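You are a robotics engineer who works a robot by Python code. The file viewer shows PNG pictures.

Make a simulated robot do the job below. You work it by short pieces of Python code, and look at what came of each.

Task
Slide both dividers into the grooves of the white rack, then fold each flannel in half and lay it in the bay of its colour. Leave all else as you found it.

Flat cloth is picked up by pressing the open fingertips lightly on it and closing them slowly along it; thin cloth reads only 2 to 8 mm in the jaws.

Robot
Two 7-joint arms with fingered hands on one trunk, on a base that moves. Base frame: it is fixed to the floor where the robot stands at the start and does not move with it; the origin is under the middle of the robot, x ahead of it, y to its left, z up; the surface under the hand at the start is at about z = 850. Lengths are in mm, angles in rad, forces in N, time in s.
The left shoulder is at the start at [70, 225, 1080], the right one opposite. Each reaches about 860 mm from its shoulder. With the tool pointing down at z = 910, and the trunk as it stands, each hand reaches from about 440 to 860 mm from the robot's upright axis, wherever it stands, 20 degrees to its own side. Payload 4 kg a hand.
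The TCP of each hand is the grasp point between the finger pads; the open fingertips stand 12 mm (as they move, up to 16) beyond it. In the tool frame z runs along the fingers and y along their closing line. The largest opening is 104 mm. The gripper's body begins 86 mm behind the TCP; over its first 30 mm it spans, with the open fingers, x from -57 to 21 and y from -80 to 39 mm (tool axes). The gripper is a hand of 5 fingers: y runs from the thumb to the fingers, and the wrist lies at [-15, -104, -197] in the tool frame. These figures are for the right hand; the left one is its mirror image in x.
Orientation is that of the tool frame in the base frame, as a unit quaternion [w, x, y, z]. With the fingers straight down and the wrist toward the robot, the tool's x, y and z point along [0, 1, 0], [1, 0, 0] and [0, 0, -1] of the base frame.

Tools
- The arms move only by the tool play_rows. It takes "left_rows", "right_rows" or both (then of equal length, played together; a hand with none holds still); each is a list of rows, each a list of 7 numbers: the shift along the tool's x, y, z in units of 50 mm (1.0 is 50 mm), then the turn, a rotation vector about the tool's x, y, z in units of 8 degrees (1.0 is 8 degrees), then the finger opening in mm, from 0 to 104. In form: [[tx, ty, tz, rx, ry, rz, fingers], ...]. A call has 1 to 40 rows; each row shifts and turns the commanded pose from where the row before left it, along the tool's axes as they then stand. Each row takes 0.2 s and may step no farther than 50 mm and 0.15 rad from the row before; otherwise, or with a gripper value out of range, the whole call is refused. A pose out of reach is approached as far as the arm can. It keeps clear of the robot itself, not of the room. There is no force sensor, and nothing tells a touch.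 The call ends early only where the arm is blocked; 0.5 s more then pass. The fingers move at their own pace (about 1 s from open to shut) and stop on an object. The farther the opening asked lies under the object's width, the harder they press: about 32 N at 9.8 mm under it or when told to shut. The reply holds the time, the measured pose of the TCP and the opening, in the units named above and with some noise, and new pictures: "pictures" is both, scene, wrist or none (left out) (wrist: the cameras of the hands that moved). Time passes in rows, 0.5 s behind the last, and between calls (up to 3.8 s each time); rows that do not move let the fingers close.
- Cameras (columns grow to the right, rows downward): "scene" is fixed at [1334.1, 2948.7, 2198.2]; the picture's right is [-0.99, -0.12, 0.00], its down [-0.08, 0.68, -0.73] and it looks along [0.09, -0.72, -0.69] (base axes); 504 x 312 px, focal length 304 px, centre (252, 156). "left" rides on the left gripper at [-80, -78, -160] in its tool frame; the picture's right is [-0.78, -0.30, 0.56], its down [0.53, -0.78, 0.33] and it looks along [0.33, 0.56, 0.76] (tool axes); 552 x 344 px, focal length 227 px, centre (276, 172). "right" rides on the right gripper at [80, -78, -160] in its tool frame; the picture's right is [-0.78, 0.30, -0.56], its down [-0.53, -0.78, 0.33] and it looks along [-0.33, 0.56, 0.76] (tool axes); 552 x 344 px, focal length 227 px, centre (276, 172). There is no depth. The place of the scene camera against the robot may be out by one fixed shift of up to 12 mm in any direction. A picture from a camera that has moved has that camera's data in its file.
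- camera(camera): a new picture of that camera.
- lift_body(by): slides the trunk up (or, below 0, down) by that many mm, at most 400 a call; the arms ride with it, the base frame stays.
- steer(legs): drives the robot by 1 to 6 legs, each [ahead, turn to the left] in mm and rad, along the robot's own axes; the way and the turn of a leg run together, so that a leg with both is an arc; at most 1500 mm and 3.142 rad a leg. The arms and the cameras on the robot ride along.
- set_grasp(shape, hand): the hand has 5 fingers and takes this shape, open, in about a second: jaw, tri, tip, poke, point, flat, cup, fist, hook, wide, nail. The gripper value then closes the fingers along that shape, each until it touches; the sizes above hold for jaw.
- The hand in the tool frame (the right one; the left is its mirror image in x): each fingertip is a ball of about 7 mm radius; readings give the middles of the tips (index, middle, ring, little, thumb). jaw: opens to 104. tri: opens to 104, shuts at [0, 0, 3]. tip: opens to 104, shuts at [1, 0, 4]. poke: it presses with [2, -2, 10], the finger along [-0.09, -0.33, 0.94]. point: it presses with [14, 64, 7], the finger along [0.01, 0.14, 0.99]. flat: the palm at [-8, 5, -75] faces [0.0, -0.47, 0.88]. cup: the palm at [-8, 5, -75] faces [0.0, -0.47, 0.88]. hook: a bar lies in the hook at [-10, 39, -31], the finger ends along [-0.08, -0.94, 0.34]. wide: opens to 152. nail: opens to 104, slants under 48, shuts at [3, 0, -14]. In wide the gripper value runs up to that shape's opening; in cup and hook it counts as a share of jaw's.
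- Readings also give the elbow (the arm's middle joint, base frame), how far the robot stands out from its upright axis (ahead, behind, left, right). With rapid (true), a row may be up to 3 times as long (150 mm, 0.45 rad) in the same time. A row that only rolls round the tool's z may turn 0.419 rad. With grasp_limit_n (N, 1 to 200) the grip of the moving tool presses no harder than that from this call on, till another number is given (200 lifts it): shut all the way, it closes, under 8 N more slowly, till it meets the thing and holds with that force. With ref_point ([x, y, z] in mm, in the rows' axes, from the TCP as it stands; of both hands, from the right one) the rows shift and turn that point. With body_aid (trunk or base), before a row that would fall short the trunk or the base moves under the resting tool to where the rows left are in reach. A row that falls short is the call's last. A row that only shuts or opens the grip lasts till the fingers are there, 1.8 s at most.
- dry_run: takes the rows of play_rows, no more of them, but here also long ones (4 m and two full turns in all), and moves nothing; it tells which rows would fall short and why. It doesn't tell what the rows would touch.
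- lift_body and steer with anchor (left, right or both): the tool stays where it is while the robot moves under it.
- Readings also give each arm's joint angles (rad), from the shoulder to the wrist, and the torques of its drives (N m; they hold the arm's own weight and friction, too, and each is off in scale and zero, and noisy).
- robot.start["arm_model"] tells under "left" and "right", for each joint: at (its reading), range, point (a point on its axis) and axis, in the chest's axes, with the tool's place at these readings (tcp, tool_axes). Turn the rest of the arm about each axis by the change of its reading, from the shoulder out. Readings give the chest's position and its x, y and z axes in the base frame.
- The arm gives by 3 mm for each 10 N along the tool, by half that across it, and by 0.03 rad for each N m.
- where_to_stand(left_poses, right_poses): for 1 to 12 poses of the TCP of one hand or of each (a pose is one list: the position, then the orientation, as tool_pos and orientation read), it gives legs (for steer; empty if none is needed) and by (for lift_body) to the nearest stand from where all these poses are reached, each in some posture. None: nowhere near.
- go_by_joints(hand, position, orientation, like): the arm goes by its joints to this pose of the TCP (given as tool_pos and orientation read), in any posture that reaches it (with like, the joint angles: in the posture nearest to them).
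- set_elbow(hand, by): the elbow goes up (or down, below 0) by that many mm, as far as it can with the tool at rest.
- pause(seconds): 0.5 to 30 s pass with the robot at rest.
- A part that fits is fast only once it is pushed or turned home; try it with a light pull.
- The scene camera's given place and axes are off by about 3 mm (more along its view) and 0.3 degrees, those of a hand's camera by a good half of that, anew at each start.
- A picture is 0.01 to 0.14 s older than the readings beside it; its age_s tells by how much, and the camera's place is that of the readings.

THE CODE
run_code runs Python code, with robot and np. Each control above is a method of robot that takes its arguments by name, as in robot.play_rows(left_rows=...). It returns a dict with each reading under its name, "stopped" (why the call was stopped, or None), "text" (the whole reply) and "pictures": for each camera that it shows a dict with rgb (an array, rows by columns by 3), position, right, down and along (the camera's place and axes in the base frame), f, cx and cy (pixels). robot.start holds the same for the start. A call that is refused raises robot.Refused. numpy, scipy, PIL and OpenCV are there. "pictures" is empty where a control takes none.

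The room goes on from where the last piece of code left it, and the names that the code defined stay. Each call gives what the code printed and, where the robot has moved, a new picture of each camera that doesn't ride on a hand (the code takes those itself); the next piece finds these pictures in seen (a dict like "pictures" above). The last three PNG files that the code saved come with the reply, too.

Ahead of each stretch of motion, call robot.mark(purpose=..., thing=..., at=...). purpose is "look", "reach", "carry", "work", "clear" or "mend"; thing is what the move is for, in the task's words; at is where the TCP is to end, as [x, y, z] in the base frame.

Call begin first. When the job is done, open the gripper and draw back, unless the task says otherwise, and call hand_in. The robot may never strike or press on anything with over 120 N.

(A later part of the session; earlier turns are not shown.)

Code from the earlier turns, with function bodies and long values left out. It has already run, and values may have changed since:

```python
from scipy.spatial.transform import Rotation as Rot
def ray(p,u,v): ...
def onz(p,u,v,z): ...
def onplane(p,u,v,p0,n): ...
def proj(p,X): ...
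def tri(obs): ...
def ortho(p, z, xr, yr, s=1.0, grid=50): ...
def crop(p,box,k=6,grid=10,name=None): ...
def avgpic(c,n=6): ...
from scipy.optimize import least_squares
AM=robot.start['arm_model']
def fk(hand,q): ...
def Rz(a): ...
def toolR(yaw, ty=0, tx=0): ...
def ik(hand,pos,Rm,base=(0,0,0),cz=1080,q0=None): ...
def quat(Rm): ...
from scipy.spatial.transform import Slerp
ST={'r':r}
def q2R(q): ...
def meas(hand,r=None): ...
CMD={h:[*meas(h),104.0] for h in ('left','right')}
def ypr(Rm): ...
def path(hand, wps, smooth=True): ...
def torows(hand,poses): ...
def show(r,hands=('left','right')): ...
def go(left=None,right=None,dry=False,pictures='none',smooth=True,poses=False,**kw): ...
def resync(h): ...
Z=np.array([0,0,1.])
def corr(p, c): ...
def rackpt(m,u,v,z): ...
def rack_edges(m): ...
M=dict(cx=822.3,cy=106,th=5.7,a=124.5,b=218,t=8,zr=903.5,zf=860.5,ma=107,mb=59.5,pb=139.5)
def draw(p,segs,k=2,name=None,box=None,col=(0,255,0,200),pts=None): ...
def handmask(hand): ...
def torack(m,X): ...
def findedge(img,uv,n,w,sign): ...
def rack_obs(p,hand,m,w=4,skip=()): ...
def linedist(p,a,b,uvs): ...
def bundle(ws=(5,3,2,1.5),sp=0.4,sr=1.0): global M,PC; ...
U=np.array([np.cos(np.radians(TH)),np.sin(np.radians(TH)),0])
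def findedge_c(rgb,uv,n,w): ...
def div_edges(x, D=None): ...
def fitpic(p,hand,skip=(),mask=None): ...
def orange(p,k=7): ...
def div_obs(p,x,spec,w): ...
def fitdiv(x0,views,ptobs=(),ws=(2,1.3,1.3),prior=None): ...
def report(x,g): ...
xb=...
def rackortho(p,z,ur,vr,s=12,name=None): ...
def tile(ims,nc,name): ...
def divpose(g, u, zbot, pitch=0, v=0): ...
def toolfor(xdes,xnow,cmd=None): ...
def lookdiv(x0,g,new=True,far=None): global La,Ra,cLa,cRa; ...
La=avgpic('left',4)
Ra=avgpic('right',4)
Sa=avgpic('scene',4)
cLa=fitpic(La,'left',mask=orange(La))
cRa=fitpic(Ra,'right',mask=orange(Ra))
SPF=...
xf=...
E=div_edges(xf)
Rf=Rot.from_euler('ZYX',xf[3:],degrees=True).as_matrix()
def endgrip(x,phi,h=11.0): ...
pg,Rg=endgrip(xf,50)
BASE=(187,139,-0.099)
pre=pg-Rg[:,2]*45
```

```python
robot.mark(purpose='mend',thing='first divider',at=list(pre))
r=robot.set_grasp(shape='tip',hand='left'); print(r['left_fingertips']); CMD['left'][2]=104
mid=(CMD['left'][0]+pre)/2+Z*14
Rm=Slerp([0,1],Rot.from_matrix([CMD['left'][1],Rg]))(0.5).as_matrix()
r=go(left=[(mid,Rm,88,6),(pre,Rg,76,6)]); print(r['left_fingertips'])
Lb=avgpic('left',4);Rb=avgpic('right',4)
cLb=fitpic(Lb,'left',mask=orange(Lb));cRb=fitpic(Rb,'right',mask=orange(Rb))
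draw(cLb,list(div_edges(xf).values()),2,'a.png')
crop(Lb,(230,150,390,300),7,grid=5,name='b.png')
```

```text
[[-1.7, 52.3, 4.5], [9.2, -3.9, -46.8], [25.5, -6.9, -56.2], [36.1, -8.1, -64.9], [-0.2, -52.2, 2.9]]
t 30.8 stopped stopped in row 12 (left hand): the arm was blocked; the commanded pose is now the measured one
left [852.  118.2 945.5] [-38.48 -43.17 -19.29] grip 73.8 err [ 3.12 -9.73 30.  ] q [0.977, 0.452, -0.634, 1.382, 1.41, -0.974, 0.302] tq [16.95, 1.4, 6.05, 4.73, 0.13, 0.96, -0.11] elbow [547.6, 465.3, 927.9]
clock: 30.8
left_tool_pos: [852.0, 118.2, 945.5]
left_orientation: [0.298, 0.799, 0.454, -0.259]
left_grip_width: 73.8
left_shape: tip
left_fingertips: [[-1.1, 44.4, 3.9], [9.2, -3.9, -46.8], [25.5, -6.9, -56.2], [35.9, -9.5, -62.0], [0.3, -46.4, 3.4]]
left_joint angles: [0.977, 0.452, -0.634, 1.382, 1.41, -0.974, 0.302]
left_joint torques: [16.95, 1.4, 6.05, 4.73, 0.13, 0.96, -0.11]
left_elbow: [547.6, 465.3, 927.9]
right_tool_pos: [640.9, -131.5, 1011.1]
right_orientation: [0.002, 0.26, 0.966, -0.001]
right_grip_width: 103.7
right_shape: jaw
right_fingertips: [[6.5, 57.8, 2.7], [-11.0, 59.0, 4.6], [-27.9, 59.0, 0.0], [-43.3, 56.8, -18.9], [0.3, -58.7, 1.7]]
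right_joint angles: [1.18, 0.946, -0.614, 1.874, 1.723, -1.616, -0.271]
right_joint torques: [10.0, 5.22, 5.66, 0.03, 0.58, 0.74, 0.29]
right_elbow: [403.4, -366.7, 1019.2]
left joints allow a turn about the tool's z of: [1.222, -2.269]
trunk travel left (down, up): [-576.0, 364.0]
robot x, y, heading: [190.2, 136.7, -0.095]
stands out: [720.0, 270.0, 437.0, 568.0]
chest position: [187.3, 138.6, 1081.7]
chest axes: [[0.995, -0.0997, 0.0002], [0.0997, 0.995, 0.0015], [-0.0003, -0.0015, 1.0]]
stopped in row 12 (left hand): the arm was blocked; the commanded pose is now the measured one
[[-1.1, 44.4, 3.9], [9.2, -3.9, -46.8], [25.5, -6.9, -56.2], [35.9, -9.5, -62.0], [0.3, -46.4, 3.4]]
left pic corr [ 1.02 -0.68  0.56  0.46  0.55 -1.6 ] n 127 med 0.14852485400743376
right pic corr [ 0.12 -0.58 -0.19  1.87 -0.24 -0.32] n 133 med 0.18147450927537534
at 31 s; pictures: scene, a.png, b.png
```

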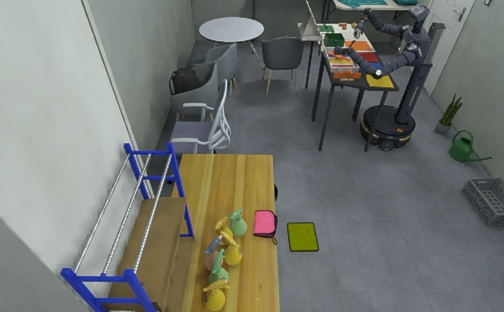

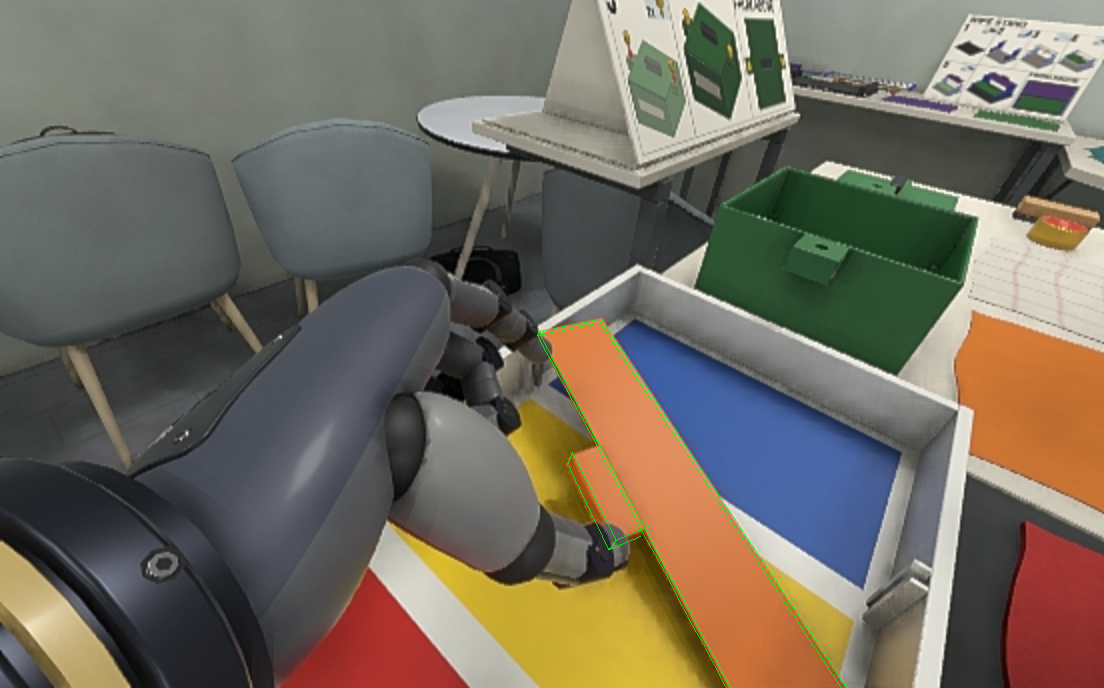

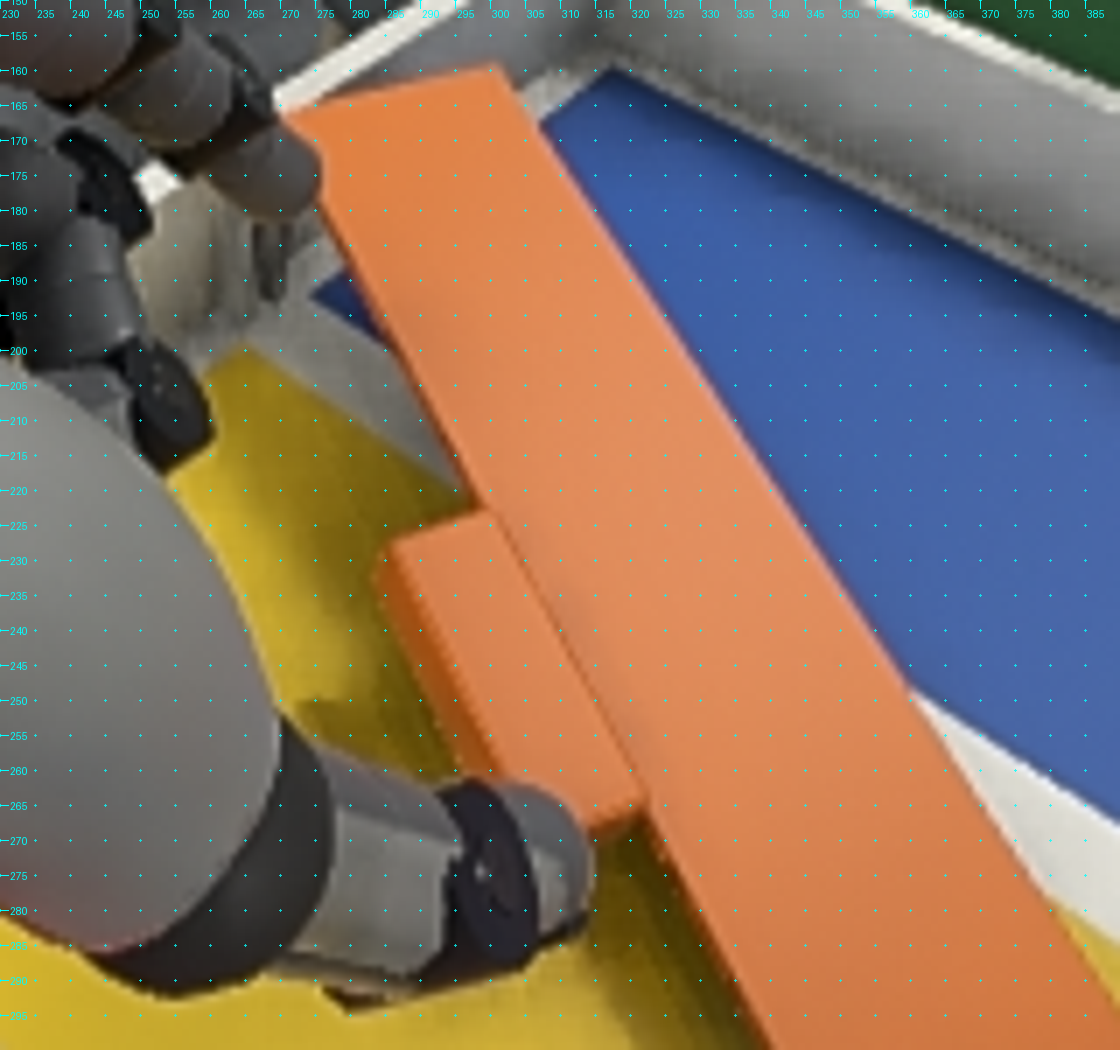

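```python
resync('left')
Sa=avgpic('scene',4);crop(Sa,(315,15,435,105),10,grid=0,name='c.png')
def ik_el(hand,pos,Rm,base,cz,ez,q0):
    Rb=Rz(base[2]); p=Rb.T@(np.array(pos,float)-[base[0],base[1],cz]); Rt=Rb.T@Rm
    rg=np.array(AM[hand]['range'])
    def f(q):
        x,Rr,pts=fk(hand,q); return np.r_[(x-p),Rot.from_matrix(Rr@Rt.T).as_rotvec()*200,(pts[3][2]+cz-ez)*.05]
    s=least_squares(f,np.clip(q0,rg[:,0]+.02,rg[:,1]-.02),bounds=(rg[:,0],rg[:,1])); x,Rr,pts=fk(hand,s.x)
    return s.x,np.linalg.norm(s.fun[:6]),Rb@pts[3]+[base[0],base[1],cz],Rb@pts[5]+[base[0],base[1],cz]
q0=np.array(ST['r']['left_joint angles'])
for cz in (1080,1180,1230):
    for nm,(p,Rm) in dict(pick=(pg,Rg),g1=endgrip(divpose(1,0,910),50),g2v=endgrip(divpose(-1,0,860),90),d2=endgrip(xb,90)).items():
        print(cz,nm,*ik_el('left',p,Rm,BASE,cz,cz-90,q0))
```

```text
1080 pick [ 1.22  0.62 -1.32  1.41  1.72 -0.46  0.48] 4.662940282448762e-13 [559.36 505.59 990.  ] [777.81 284.75 983.64]
1080 g1 [ 1.64  0.1  -1.5   1.25  0.73 -2.01  0.86] 0.5154882935224528 [ 607.82  336.5  1104.53] [ 724.18   49.93 1133.94]
1080 g2v [ 1.26 -0.06 -0.91  1.22  0.36 -1.76  1.02] 1.2668057168656253e-12 [589.44 287.93 990.  ] [ 724.87   41.18 1121.52]
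1080 d2 [ 0.96  1.03 -0.61  1.82  0.91 -1.54  0.7 ] 1.3468093504928195e-12 [461.58 616.16 990.  ] [ 688.9   453.01 1125.03]
1180 pick [ 1.26  0.56 -1.68  1.26  2.56 -0.22 -0.29] 8.403402950272682e-13 [ 568.12  487.85 1090.  ] [777.8  284.74 983.65]
1180 g1 [ 1.3   0.08 -1.31  1.25  0.33 -2.01  0.79] 0.06771658605430006 [ 597.98  331.38 1097.94] [ 724.04   49.71 1134.05]
1180 g2v [ 1.28  0.05 -1.3   1.21  0.59 -1.51  1.28] 4.045236399336095e-13 [ 594.93  321.62 1090.  ] [ 724.88   41.18 1121.52]
1180 d2 [ 0.88  1.12 -0.87  1.82  0.84 -1.23  0.83] 5.743265941614583e-13 [ 437.17  631.7  1090.  ] [ 688.9   453.02 1125.04]
1230 pick [ 1.17  0.51 -1.68  1.14  2.86 -0.24 -0.65] 0.13332816402796316 [ 565.29  471.3  1112.44] [777.81 284.68 983.84]
1230 g1 [ 1.29  0.08 -1.44  1.21  0.4  -1.92  0.9 ] 9.333897948679374e-13 [ 595.93  332.68 1140.  ] [ 724.02   49.68 1134.07]
1230 g2v [ 1.29  0.06 -1.48  1.16  0.65 -1.38  1.38] 4.2892138504219093e-13 [ 595.06  322.84 1140.  ] [ 724.88   41.18 1121.53]
1230 d2 [ 0.9   1.13 -1.04  1.78  0.79 -1.09  0.91] 2.79246534445345e-13 [ 435.75  632.51 1140.  ] [ 688.91  453.02 1125.04]
at 31 s; pictures: c.png
```

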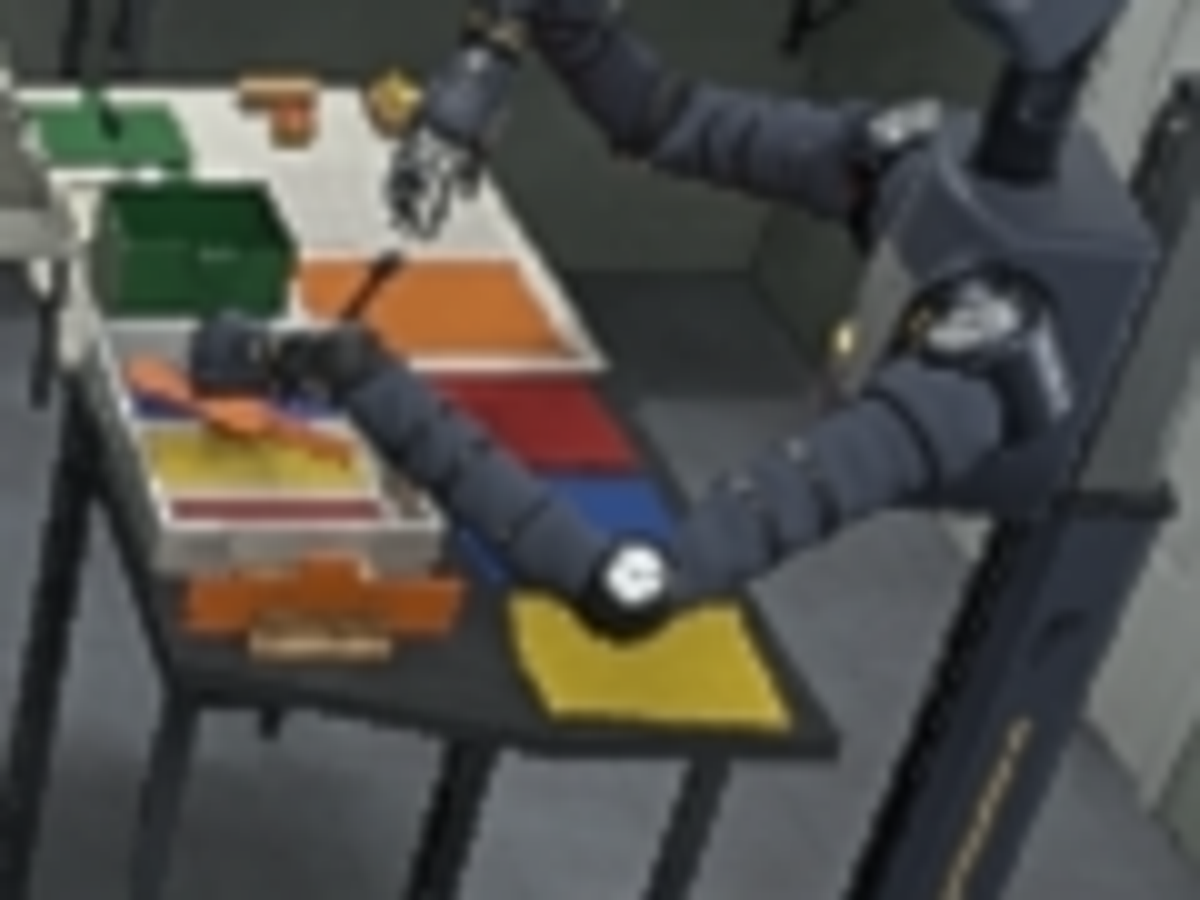

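```python
robot.mark(purpose='mend',thing='first divider',at=list(CMD['left'][0]))
r=robot.lift_body(by=120,anchor='both'); ST['r']=r; show(r); print(r['chest position'])
resync('left');resync('right')
cLb=fitpic(Lb,'left',mask=orange(Lb))
for nm,uv,ref in (('tab far R top',(285.3,227.3),0),('tab far L top',(283,232.5),0),('tab far base',(300.5,222.5),0),('tab near base',(322,264),0)): pass
print(tri([(cLb,285.3,227.3),(cLa,307,294.5),(cRa,317,117)]))
print(tri([(cLb,300.3,222.7),(cLa,307.3,273),(cRa,315.8,122.5)]))
print(tri([(cLb,322,264),(cLa,357,274.3),(cRa,295.5,115)]))
print(tri([(cLa,359.5,297.5),(cRa,296.8,108.2)]))
E=div_edges(xf);print(E['tabR'],E['tabnearR'])
```

```text
t 33.1 stopped None
left [852.2 119.3 943.4] [-38.35 -43.35 -19.31] grip 73.8 err [ 0.2  1.1 -2.1] q [0.798, 0.407, -0.632, 1.264, 1.463, -0.838, 0.037] tq [16.95, 1.82, 5.53, 5.94, 0.27, 0.62, -0.05] elbow [521.5, 455.8, 996.5]
right [ 639.8 -131.4 1009.8] [59.87 -0.11 -0.03] grip 103.7 err [-0.2 -1.4 -0.2] q [0.873, 1.03, -0.656, 1.957, 1.6, -1.358, -0.398] tq [9.2, 8.0, 6.54, 1.69, 0.72, 0.45, 0.15] elbow [350.9, -383.2, 1096.9]
[188.3, 139.6, 1200.2]
left pic corr [ 1.02 -0.68  0.56  0.46  0.55 -1.6 ] n 127 med 0.14852485400743376
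(array([866.73,  91.93, 893.87]), [array([ 0. , -0.2]), array([0.4, 0.2]), array([0.1, 0.1])])
(array([858.8 ,  75.25, 895.12]), [array([0.8, 0.2]), array([0.7, 1.4]), array([0.5, 0.4])])
(array([815.46,  89.7 , 883.86]), [array([0.7, 0.3]), array([-0.1,  0.8]), array([0.1, 0.2])])
(array([821.3 , 107.32, 884.87]), [array([-0.1, -0. ]), array([-0., -0.])])
(array([820.7 , 106.76, 886.43]), array([866.39,  90.94, 895.18])) (array([820.7 , 106.76, 886.43]), array([814.55,  88.83, 886.17]))
at 33 s; pictures: scene
```

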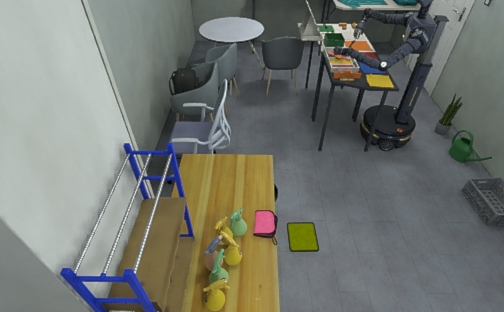

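```python
r=robot.set_elbow(hand='left',by=50); ST['r']=r; show(r,['left']); resync('left')
xf2=xf.copy(); xf2[:3]+=[0.4,0.6,-0.8]; xf2[5]=-90.5
pg,Rg=endgrip(xf2,50,h=10.5); pre=pg-Rg[:,2]*22
robot.mark(purpose='mend',thing='first divider',at=list(pg))
r=go(left=[(pre,Rg,70,4),(pg,Rg,68,4)]); print(r['left_fingertips'])
Lb=avgpic('left',4);Rb=avgpic('right',4)
cLb=fitpic(Lb,'left',mask=orange(Lb));cRb=fitpic(Rb,'right',mask=orange(Rb))
def tips(hand,r=None):
    r=r or ST['r']; p,Rm=meas(hand,r); return p+np.array(r[hand+'_fingertips'])@Rm.T
tp=tips('left'); Rd=Rot.from_euler('ZYX',xf2[3:],degrees=True).as_matrix(); print((tp-xf2[:3])@Rd)
draw(cLb,list(div_edges(xf2).values()),7,'a.png',(220,140,380,300),pts=proj(cLb,tp))
draw(cRb,list(div_edges(xf2).values()),9,'b.png',(240,60,370,160),pts=proj(cRb,tp))
```

```text
t 34.2 stopped None
left [853.3 120.2 944.7] [-38.61 -43.27 -19.3 ] grip 73.8 err [1.1 0.9 1.3] q [0.983, 0.557, -1.04, 1.262, 1.789, -0.602, 0.014] tq [16.59, 1.66, 7.37, 3.51, 0.26, 0.58, -0.12] elbow [542.4, 493.3, 1047.1]
t 36.3 stopped None
left [842.6  94.3 884.2] [-31.36 -49.45 -16.29] grip 67.3 err [-0.4   0.1  -1.25] q [0.867, 0.48, -1.037, 1.206, 1.768, -0.485, 0.056] tq [16.21, 1.18, 6.6, 4.27, 0.25, 0.65, -0.13] elbow [526.7, 470.0, 1012.7]
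[[-0.2, 41.9, 3.3], [9.2, -3.9, -46.8], [25.5, -6.9, -56.2], [35.5, -9.2, -61.2], [-0.6, -43.0, 2.7]]
left pic corr [ 1.41 -1.34 -0.15 -0.41  0.42 -1.31] n 129 med 0.1642020342287509
right pic corr [-0.24  0.1  -0.01  0.05 -1.32  0.15] n 93 med 0.14518809728550153
[[ 41.29   0.36  11.06]
 [ -4.81 -24.39  55.31]
 [ -7.86 -17.91  72.97]
 [-10.18 -13.44  83.22]
 [-43.61   0.05  10.9 ]]
at 36 s; pictures: scene, a.png, b.png
```

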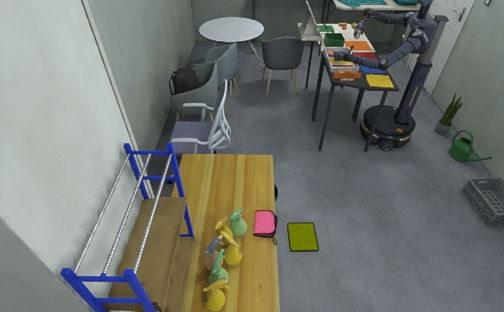

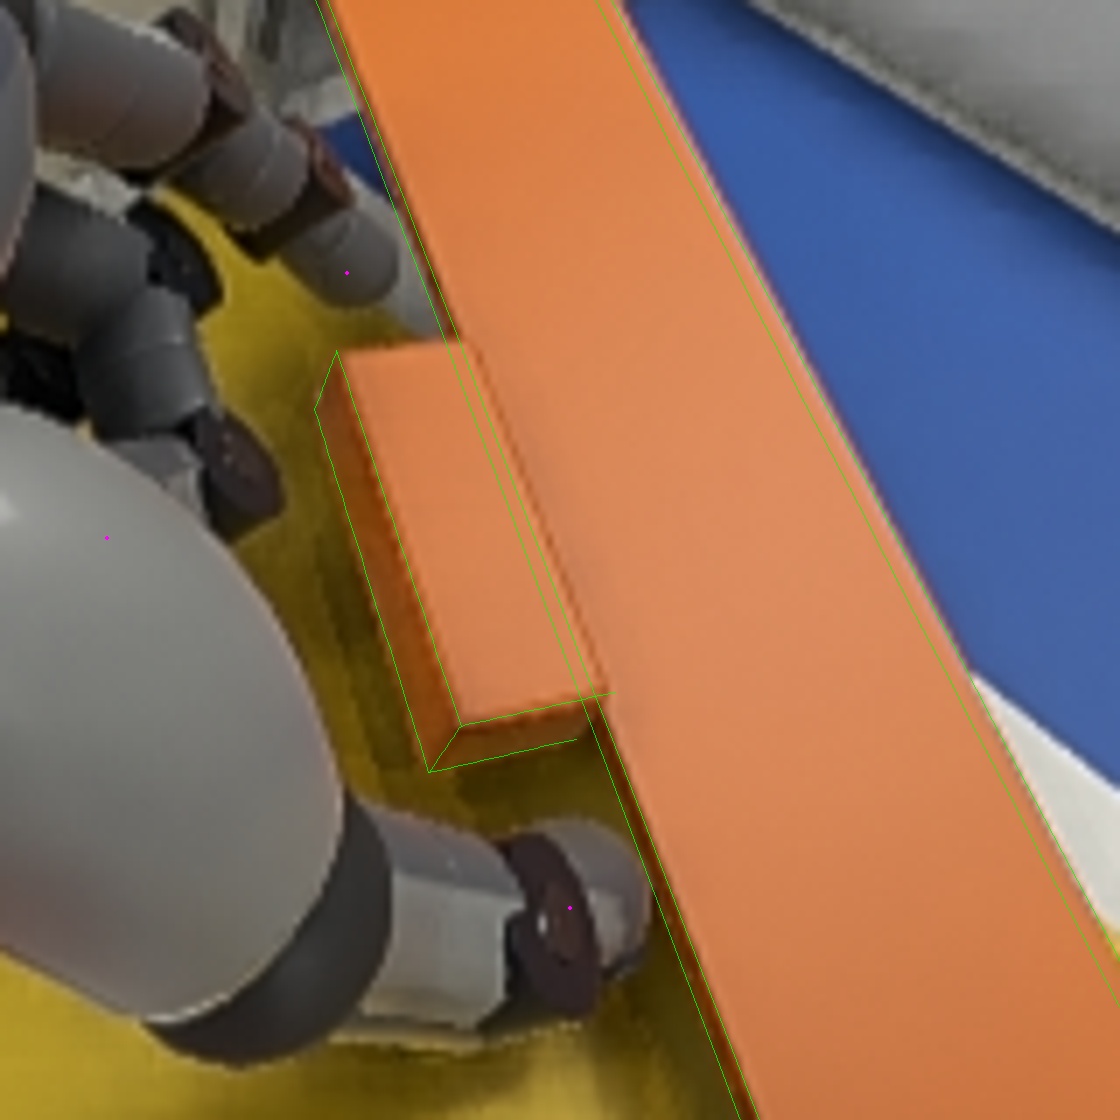

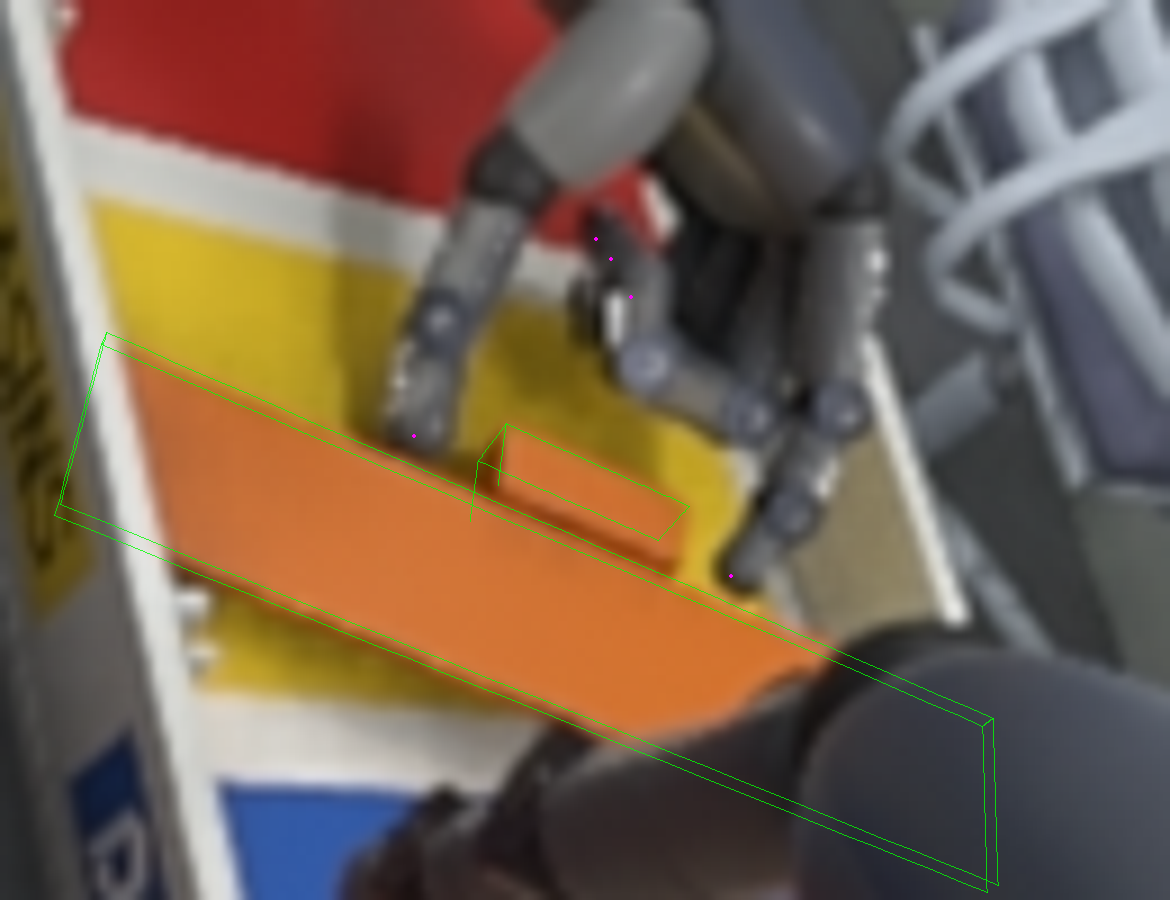

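```python
robot.mark(purpose='mend',thing='first divider',at=list(pg+Z*25))
pg2=pg+Rg[:,1]*0.7+Z*0.5
r=go(left=[(pg2,Rg,56,2),(None,None,0,1),(None,None,0,2)],grasp_limit_n=7,smooth=False); print(r['left_fingertips'])
tp=tips('left'); print((tp-xf2[:3])@Rd)
Lb=avgpic('left',2)
crop(Lb,(220,140,380,300),6,grid=0,name='a.png')
```

```text
t 38.6 stopped None
left [842.3  93.7 886.2] [-31.36 -49.45 -16.29] grip 44.4 err [-1.35 -0.27  0.13] q [0.869, 0.482, -1.037, 1.208, 1.766, -0.483, 0.059] tq [16.23, 1.71, 6.24, 4.44, 0.12, 0.5, -0.09] elbow [529.6, 468.0, 1015.6]
[[-0.2, 27.8, 3.7], [8.8, -4.3, -55.1], [25.1, -6.6, -61.9], [36.6, -7.6, -67.9], [-0.1, -32.2, 2.4]]
[[ 27.46  -1.3   10.01]
 [ -4.99 -32.    60.74]
 [ -7.32 -23.85  76.41]
 [ -8.35 -18.88  88.38]
 [-32.54  -1.79  10.82]]
at 39 s; pictures: scene, a.png
```

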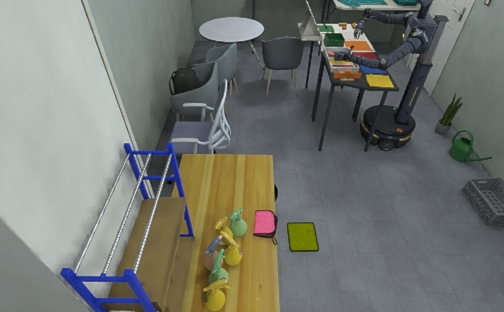

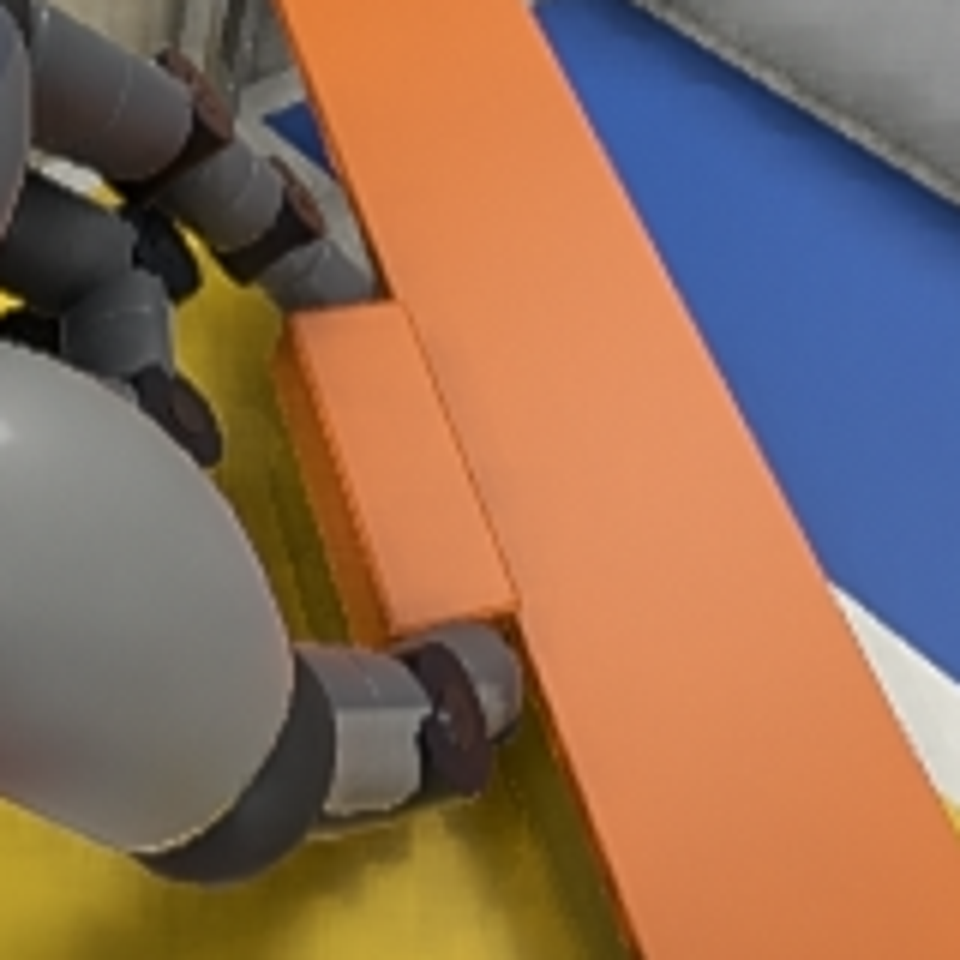

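```python
tp=tips('left'); pc=(tp[0]+tp[4])/2
c0=list(CMD['left'])
def about(c,piv,newpiv,dR): return newpiv+dR@(c[0]-piv),dR@c[1]
ax=Rd[:,0]
dR1=Rot.from_rotvec(ax*np.radians(15)).as_matrix()
wp=[(*about(c0,pc,pc+Z*12,np.eye(3)),0,3),(*about(c0,pc,pc+Z*45-U*3,dR1),0,5)]
robot.mark(purpose='mend',thing='first divider',at=list(wp[-1][0]))
r=go(left=wp); print(r['left_fingertips'])
Lb=avgpic('left',4);Rb=avgpic('right',4)
crop(Lb,(200,100,520,344),4,grid=10,name='a.png');crop(Rb,(230,50,380,170),8,grid=5,name='b.png')
```

```text
t 40.7 stopped None
left [838.5  93.5 930.4] [-26.32 -34.57 -12.5 ] grip 44.3 err [-1.88  0.25 -1.43] q [1.127, 0.572, -1.314, 1.44, 1.171, -0.522, 0.775] tq [17.5, 0.54, 8.32, 2.47, -0.14, 1.16, -0.09] elbow [555.3, 491.3, 1082.4]
[[-0.2, 27.8, 3.7], [9.2, -3.2, -59.5], [25.2, -5.2, -65.3], [37.1, -6.1, -70.1], [-0.1, -32.2, 2.4]]
at 41 s; pictures: scene, a.png, b.png
```

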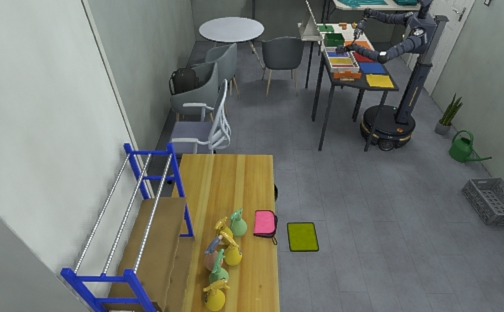

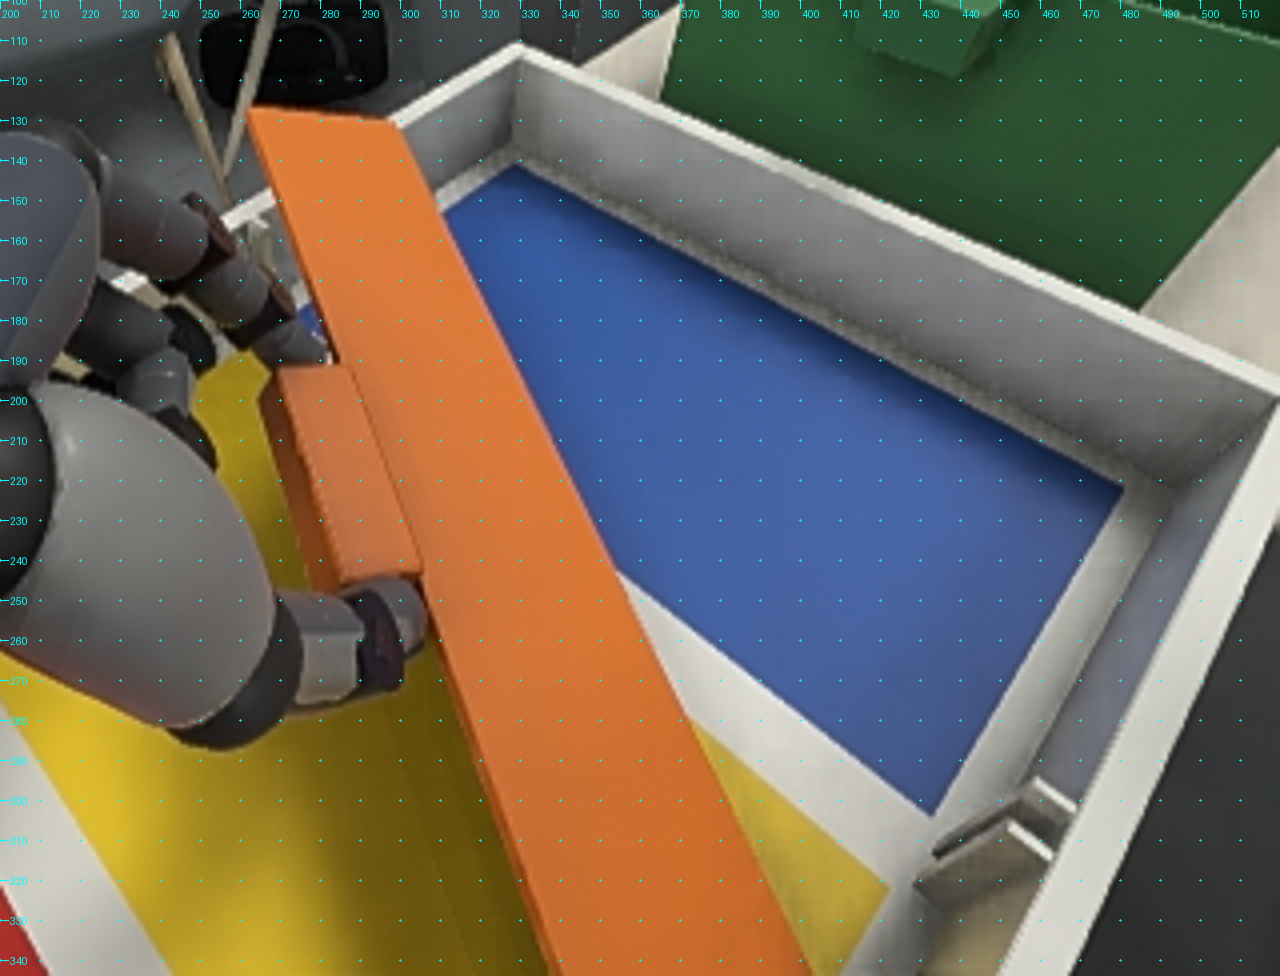

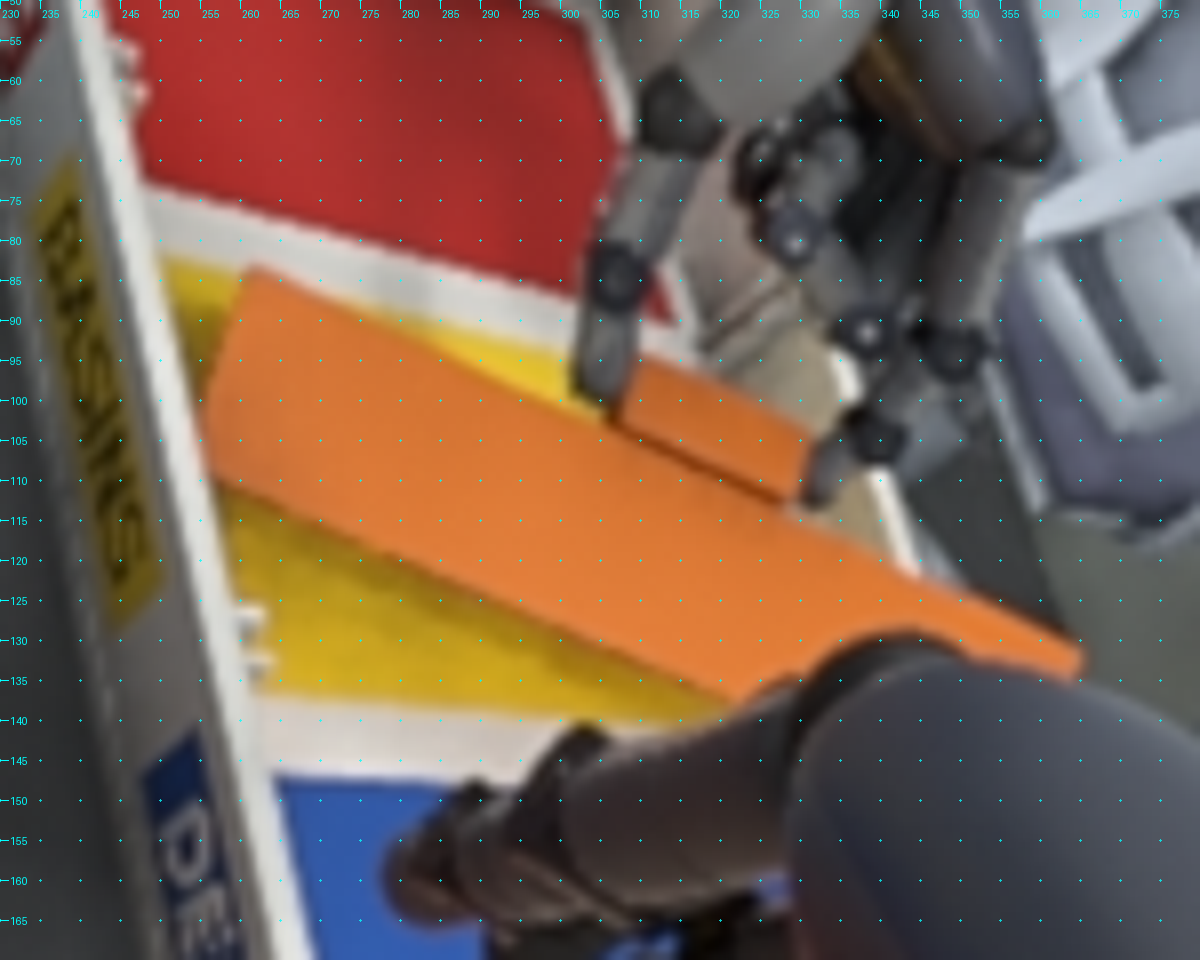

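```python
cLb=fitpic(Lb,'left',mask=orange(Lb));cRb=fitpic(Rb,'right',mask=orange(Rb))
SPG=[('botR',.4,.97,14),('topL',.28,.37,3),('topR',.8,.97,6),('farR',.1,.9,6),('tabL',.1,.9,6),('tabR',.1,.9,6)]
xg=fitdiv([838,83,927,-15,-12,-65],[(cLb,SPG),(cRb,[('botR',.05,.5,10),('topL',.05,.33,8),('nearR',.2,.7,4),('topR',.8,.97,4)])],
  [(cLb,'botR',1,(299,130.3),.7),(cLb,'topR',1,(262.2,126.3),.7),(cLb,'tabR',1,(269.5,191.3),.7),(cLb,'tabR',0,(285,246),1),(cLb,'tabnearR',1,(305,243),.7),(cRb,'topL',0,(261.5,82.7),1),(cRb,'topR',1,(365.8,131.5),1)],ws=(1.8,1.3))
print(xg); Rd=Rot.from_euler('ZYX',xg[3:],degrees=True).as_matrix(); print((tips('left')-xg[:3])@Rd)
draw(cLb,list(div_edges(xg).values()),4,'a.png',(200,100,520,344))
for g in (1,-1):
  for zb in (912,860):
    p,Rm=toolfor(divpose(g,0,zb),xg); print(g,zb,p,ypr(Rm),Rm[:,2])
    for ez in (1100,1150,1200): print('   ',*ik_el('left',p,Rm,BASE,1200,ez,np.array(ST['r']['left_joint angles'])))
```

```text
left pic corr [ 0.62 -1.64  0.26  1.56  0.48 -2.35] n 116 med 0.17062044101598595
right pic corr [-0.41  0.21 -0.12 -0.17 -0.73  0.28] n 103 med 0.15298637625807032
edge res [('botR', 14, 0.06), ('topL', 1, 0.27), ('topR', 5, -0.17), ('farR', 6, -0.0), ('tabL', 6, 0.1), ('tabR', 6, -0.03), ('botR', 10, 0.77), ('topL', 8, -0.42), ('nearR', 3, -0.32), ('topR', 4, -0.14)] pt [-0.41 -0.61 -0.39  0.31 -0.89 -0.31  0.84 -0.47  3.06 -1.39 -0.8  -0.06 -0.93 -0.28]
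sd [0.32 0.17 0.31 0.12 0.16 0.29]
[835.9   82.87 923.52 -20.18 -10.24 -68.74]
[[ 27.86  -0.52   9.94]
 [ -3.94 -27.96  67.21]
 [ -6.22 -17.88  80.88]
 [ -7.34 -10.65  91.46]
 [-32.15  -1.51  10.09]]
1 912 [818.52 174.21 974.78] [ 6.78 33.43 -1.2 ] [-0.04  0.55 -0.83]
    [ 1.24  0.12 -1.25  1.31  0.31 -1.95  0.86] 3.541288108017993e-13 [ 593.64  346.4  1100.  ] [ 721.95   67.16 1145.73]
    [ 1.41  0.16 -1.51  1.31  0.6  -1.87  1.03] 2.579396238679636e-13 [ 605.48  355.16 1150.  ] [ 721.95   67.16 1145.73]
    [ 1.58  0.15 -1.76  1.31  0.85 -1.76  1.17] 5.444634838099993e-13 [ 609.27  351.57 1200.  ] [ 721.96   67.16 1145.73]
1 860 [818.52 174.21 922.78] [ 6.78 33.43 -1.2 ] [-0.04  0.55 -0.83]
    [ 1.25  0.14 -1.42  1.27  0.42 -1.84  1.  ] 3.0425985844382523e-13 [ 593.73  350.09 1100.  ] [ 721.95   67.16 1093.73]
    [ 1.42  0.14 -1.69  1.27  0.69 -1.75  1.16] 3.6668785722284084e-13 [ 605.42  349.62 1150.  ] [ 721.96   67.16 1093.73]
    [ 1.59  0.1  -1.96  1.27  0.94 -1.61  1.28] 3.8939334912621766e-13 [ 608.71  336.26 1200.  ] [ 721.96   67.16 1093.74]
-1 912 [832.69  33.55 974.78] [ 6.78 33.43 -1.2 ] [-0.04  0.55 -0.83]
    [ 1.38 -0.4  -1.31  0.54  0.34 -1.7   0.85] 1.3701603402547557 [ 554.54  181.11 1148.56] [ 734.84  -71.9  1145.84]
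    [ 1.43 -0.4  -1.46  0.52  0.51 -1.68  0.89] 0.6517200889801988 [ 556.01  180.46 1159.87] [ 735.53  -72.73 1145.81]
    [ 1.52 -0.4  -1.74  0.53  0.83 -1.63  0.96] 0.856661982281149 [ 558.17  180.39 1180.44] [ 735.37  -72.47 1145.91]
-1 860 [832.69  33.55 922.78] [ 6.78 33.43 -1.2 ] [-0.04  0.55 -0.83]
    [ 1.34 -0.4  -1.51  0.5   0.49 -1.6   0.95] 4.207978546361704 [ 551.28  180.85 1134.12] [ 732.39  -68.48 1094.59]
    [ 1.37 -0.4  -1.59  0.5   0.58 -1.59  0.97] 4.169919112351978 [ 552.44  180.7  1139.56] [ 732.48  -68.5  1094.68]
    [ 1.39 -0.4  -1.67  0.5   0.67 -1.58  0.99] 4.273473745597447 [ 553.56  180.67 1144.92] [ 732.44  -68.36 1094.8 ]
at 41 s; pictures: a.png
```

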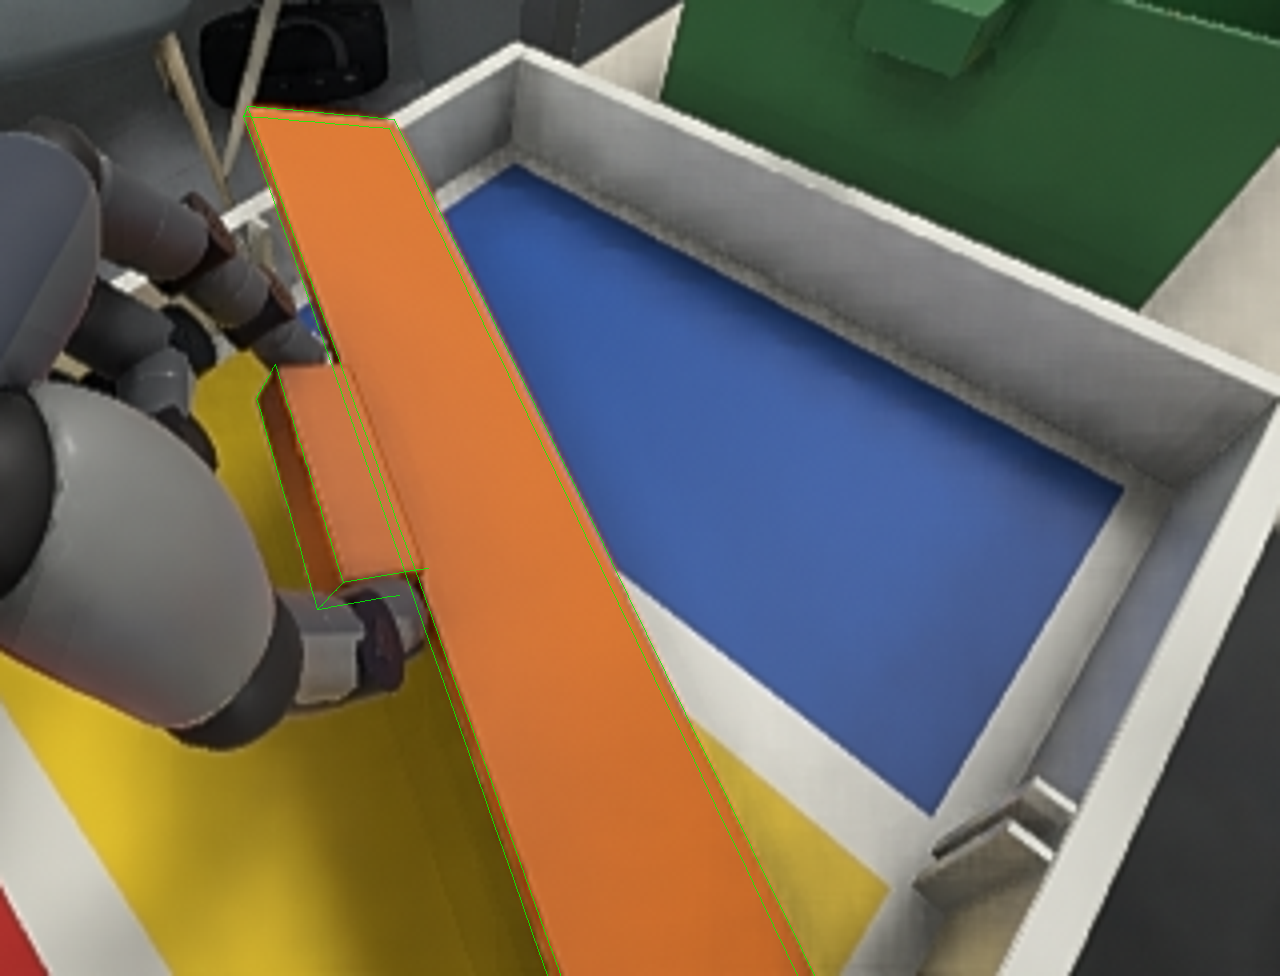

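```python
def divat(p,Rm,xnow,cmd):
    dR=Rm@cmd[1].T; Rd=dR@Rot.from_euler('ZYX',xnow[3:],degrees=True).as_matrix()
    return np.r_[p+dR@(xnow[:3]-cmd[0]),Rot.from_matrix(Rd).as_euler('ZYX',degrees=True)]
c0=list(CMD['left']); xd=divpose(1,-1,918,0.5); p,Rm=toolfor(xd,xg)
sl=Slerp([0,1],Rot.from_matrix([c0[1],Rm]))
wp=[(c0[0]+Z*30+(p-c0[0])*[.15,.15,0],sl(.2).as_matrix(),0,3),(p+Z*6-(p-c0[0])*[.35,.35,0],sl(.65).as_matrix(),0,6),(p,Rm,0,6)]
for P_,R_,g_ in path('left',wp)[::2]:
    E=div_edges(divat(P_,R_,xg,c0)); print(torack(M,E['botL'][0]),torack(M,E['botL'][1]))
rr=go(left=wp,dry=True)
if 'every row is in reach' in rr['text']:
    robot.mark(purpose='carry',thing='first divider',at=list(p))
    r=go(left=wp); print(r['left_fingertips'])
    Lb=avgpic('left',4);Rb=avgpic('right',4)
    cLb=fitpic(Lb,'left',mask=orange(Lb));cRb=fitpic(Rb,'right',mask=orange(Rb))
    draw(cLb,list(div_edges(xd).values()),4,'a.png',(200,100,520,344));draw(cRb,list(div_edges(xd).values()),8,'b.png',(225,0,375,120))
```

```text
[-109.7   -14.14  894.11] [  99.47 -110.59  929.04]
[-110.32   -5.3   910.2 ] [104.52 -92.38 933.31]
[-111.46    7.81  919.73] [109.12 -66.18 931.67]
[-113.03   23.91  926.73] [112.39 -34.8  930.2 ]
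[-114.37   38.86  928.43] [114.8   -2.97 926.44]
[-115.54   51.12  926.84] [115.7   23.1  922.83]
[-116.59   62.45  924.14] [115.93  48.49 920.11]
[-117.48   72.59  919.02] [115.48  72.59 916.98]
every row is in reach
left fingertips at the last pose, as now bent (base frame): [[844.0, 180.0, 978.0], [816.0, 149.0, 1035.0], [813.0, 159.0, 1049.0], [811.0, 166.0, 1059.0], [785.0, 173.0, 978.0]]
t 44.3 stopped None
left [817.2 173.9 980.1] [ 6.87 33.39 -0.87] grip 44.6 err [-0.87 -0.27 -0.65] q [1.534, 0.155, -1.677, 1.318, 0.784, -1.806, 1.129] tq [19.13, -0.26, 6.86, 0.12, -1.03, -0.38, -0.02] elbow [608.7, 351.3, 1188.3]
[[-0.2, 27.8, 3.7], [9.2, -3.2, -59.5], [25.3, -3.7, -65.3], [37.1, -6.1, -70.1], [-1.4, -31.9, 3.2]]
left pic corr [-0.48 -1.07  0.55  1.08 -1.49  0.28] n 86 med 0.16990528339144184
right pic corr [-0.33  0.15 -0.03 -0.32 -1.   -0.05] n 112 med 0.1700316428041333
at 44 s; pictures: scene, a.png, b.png
```

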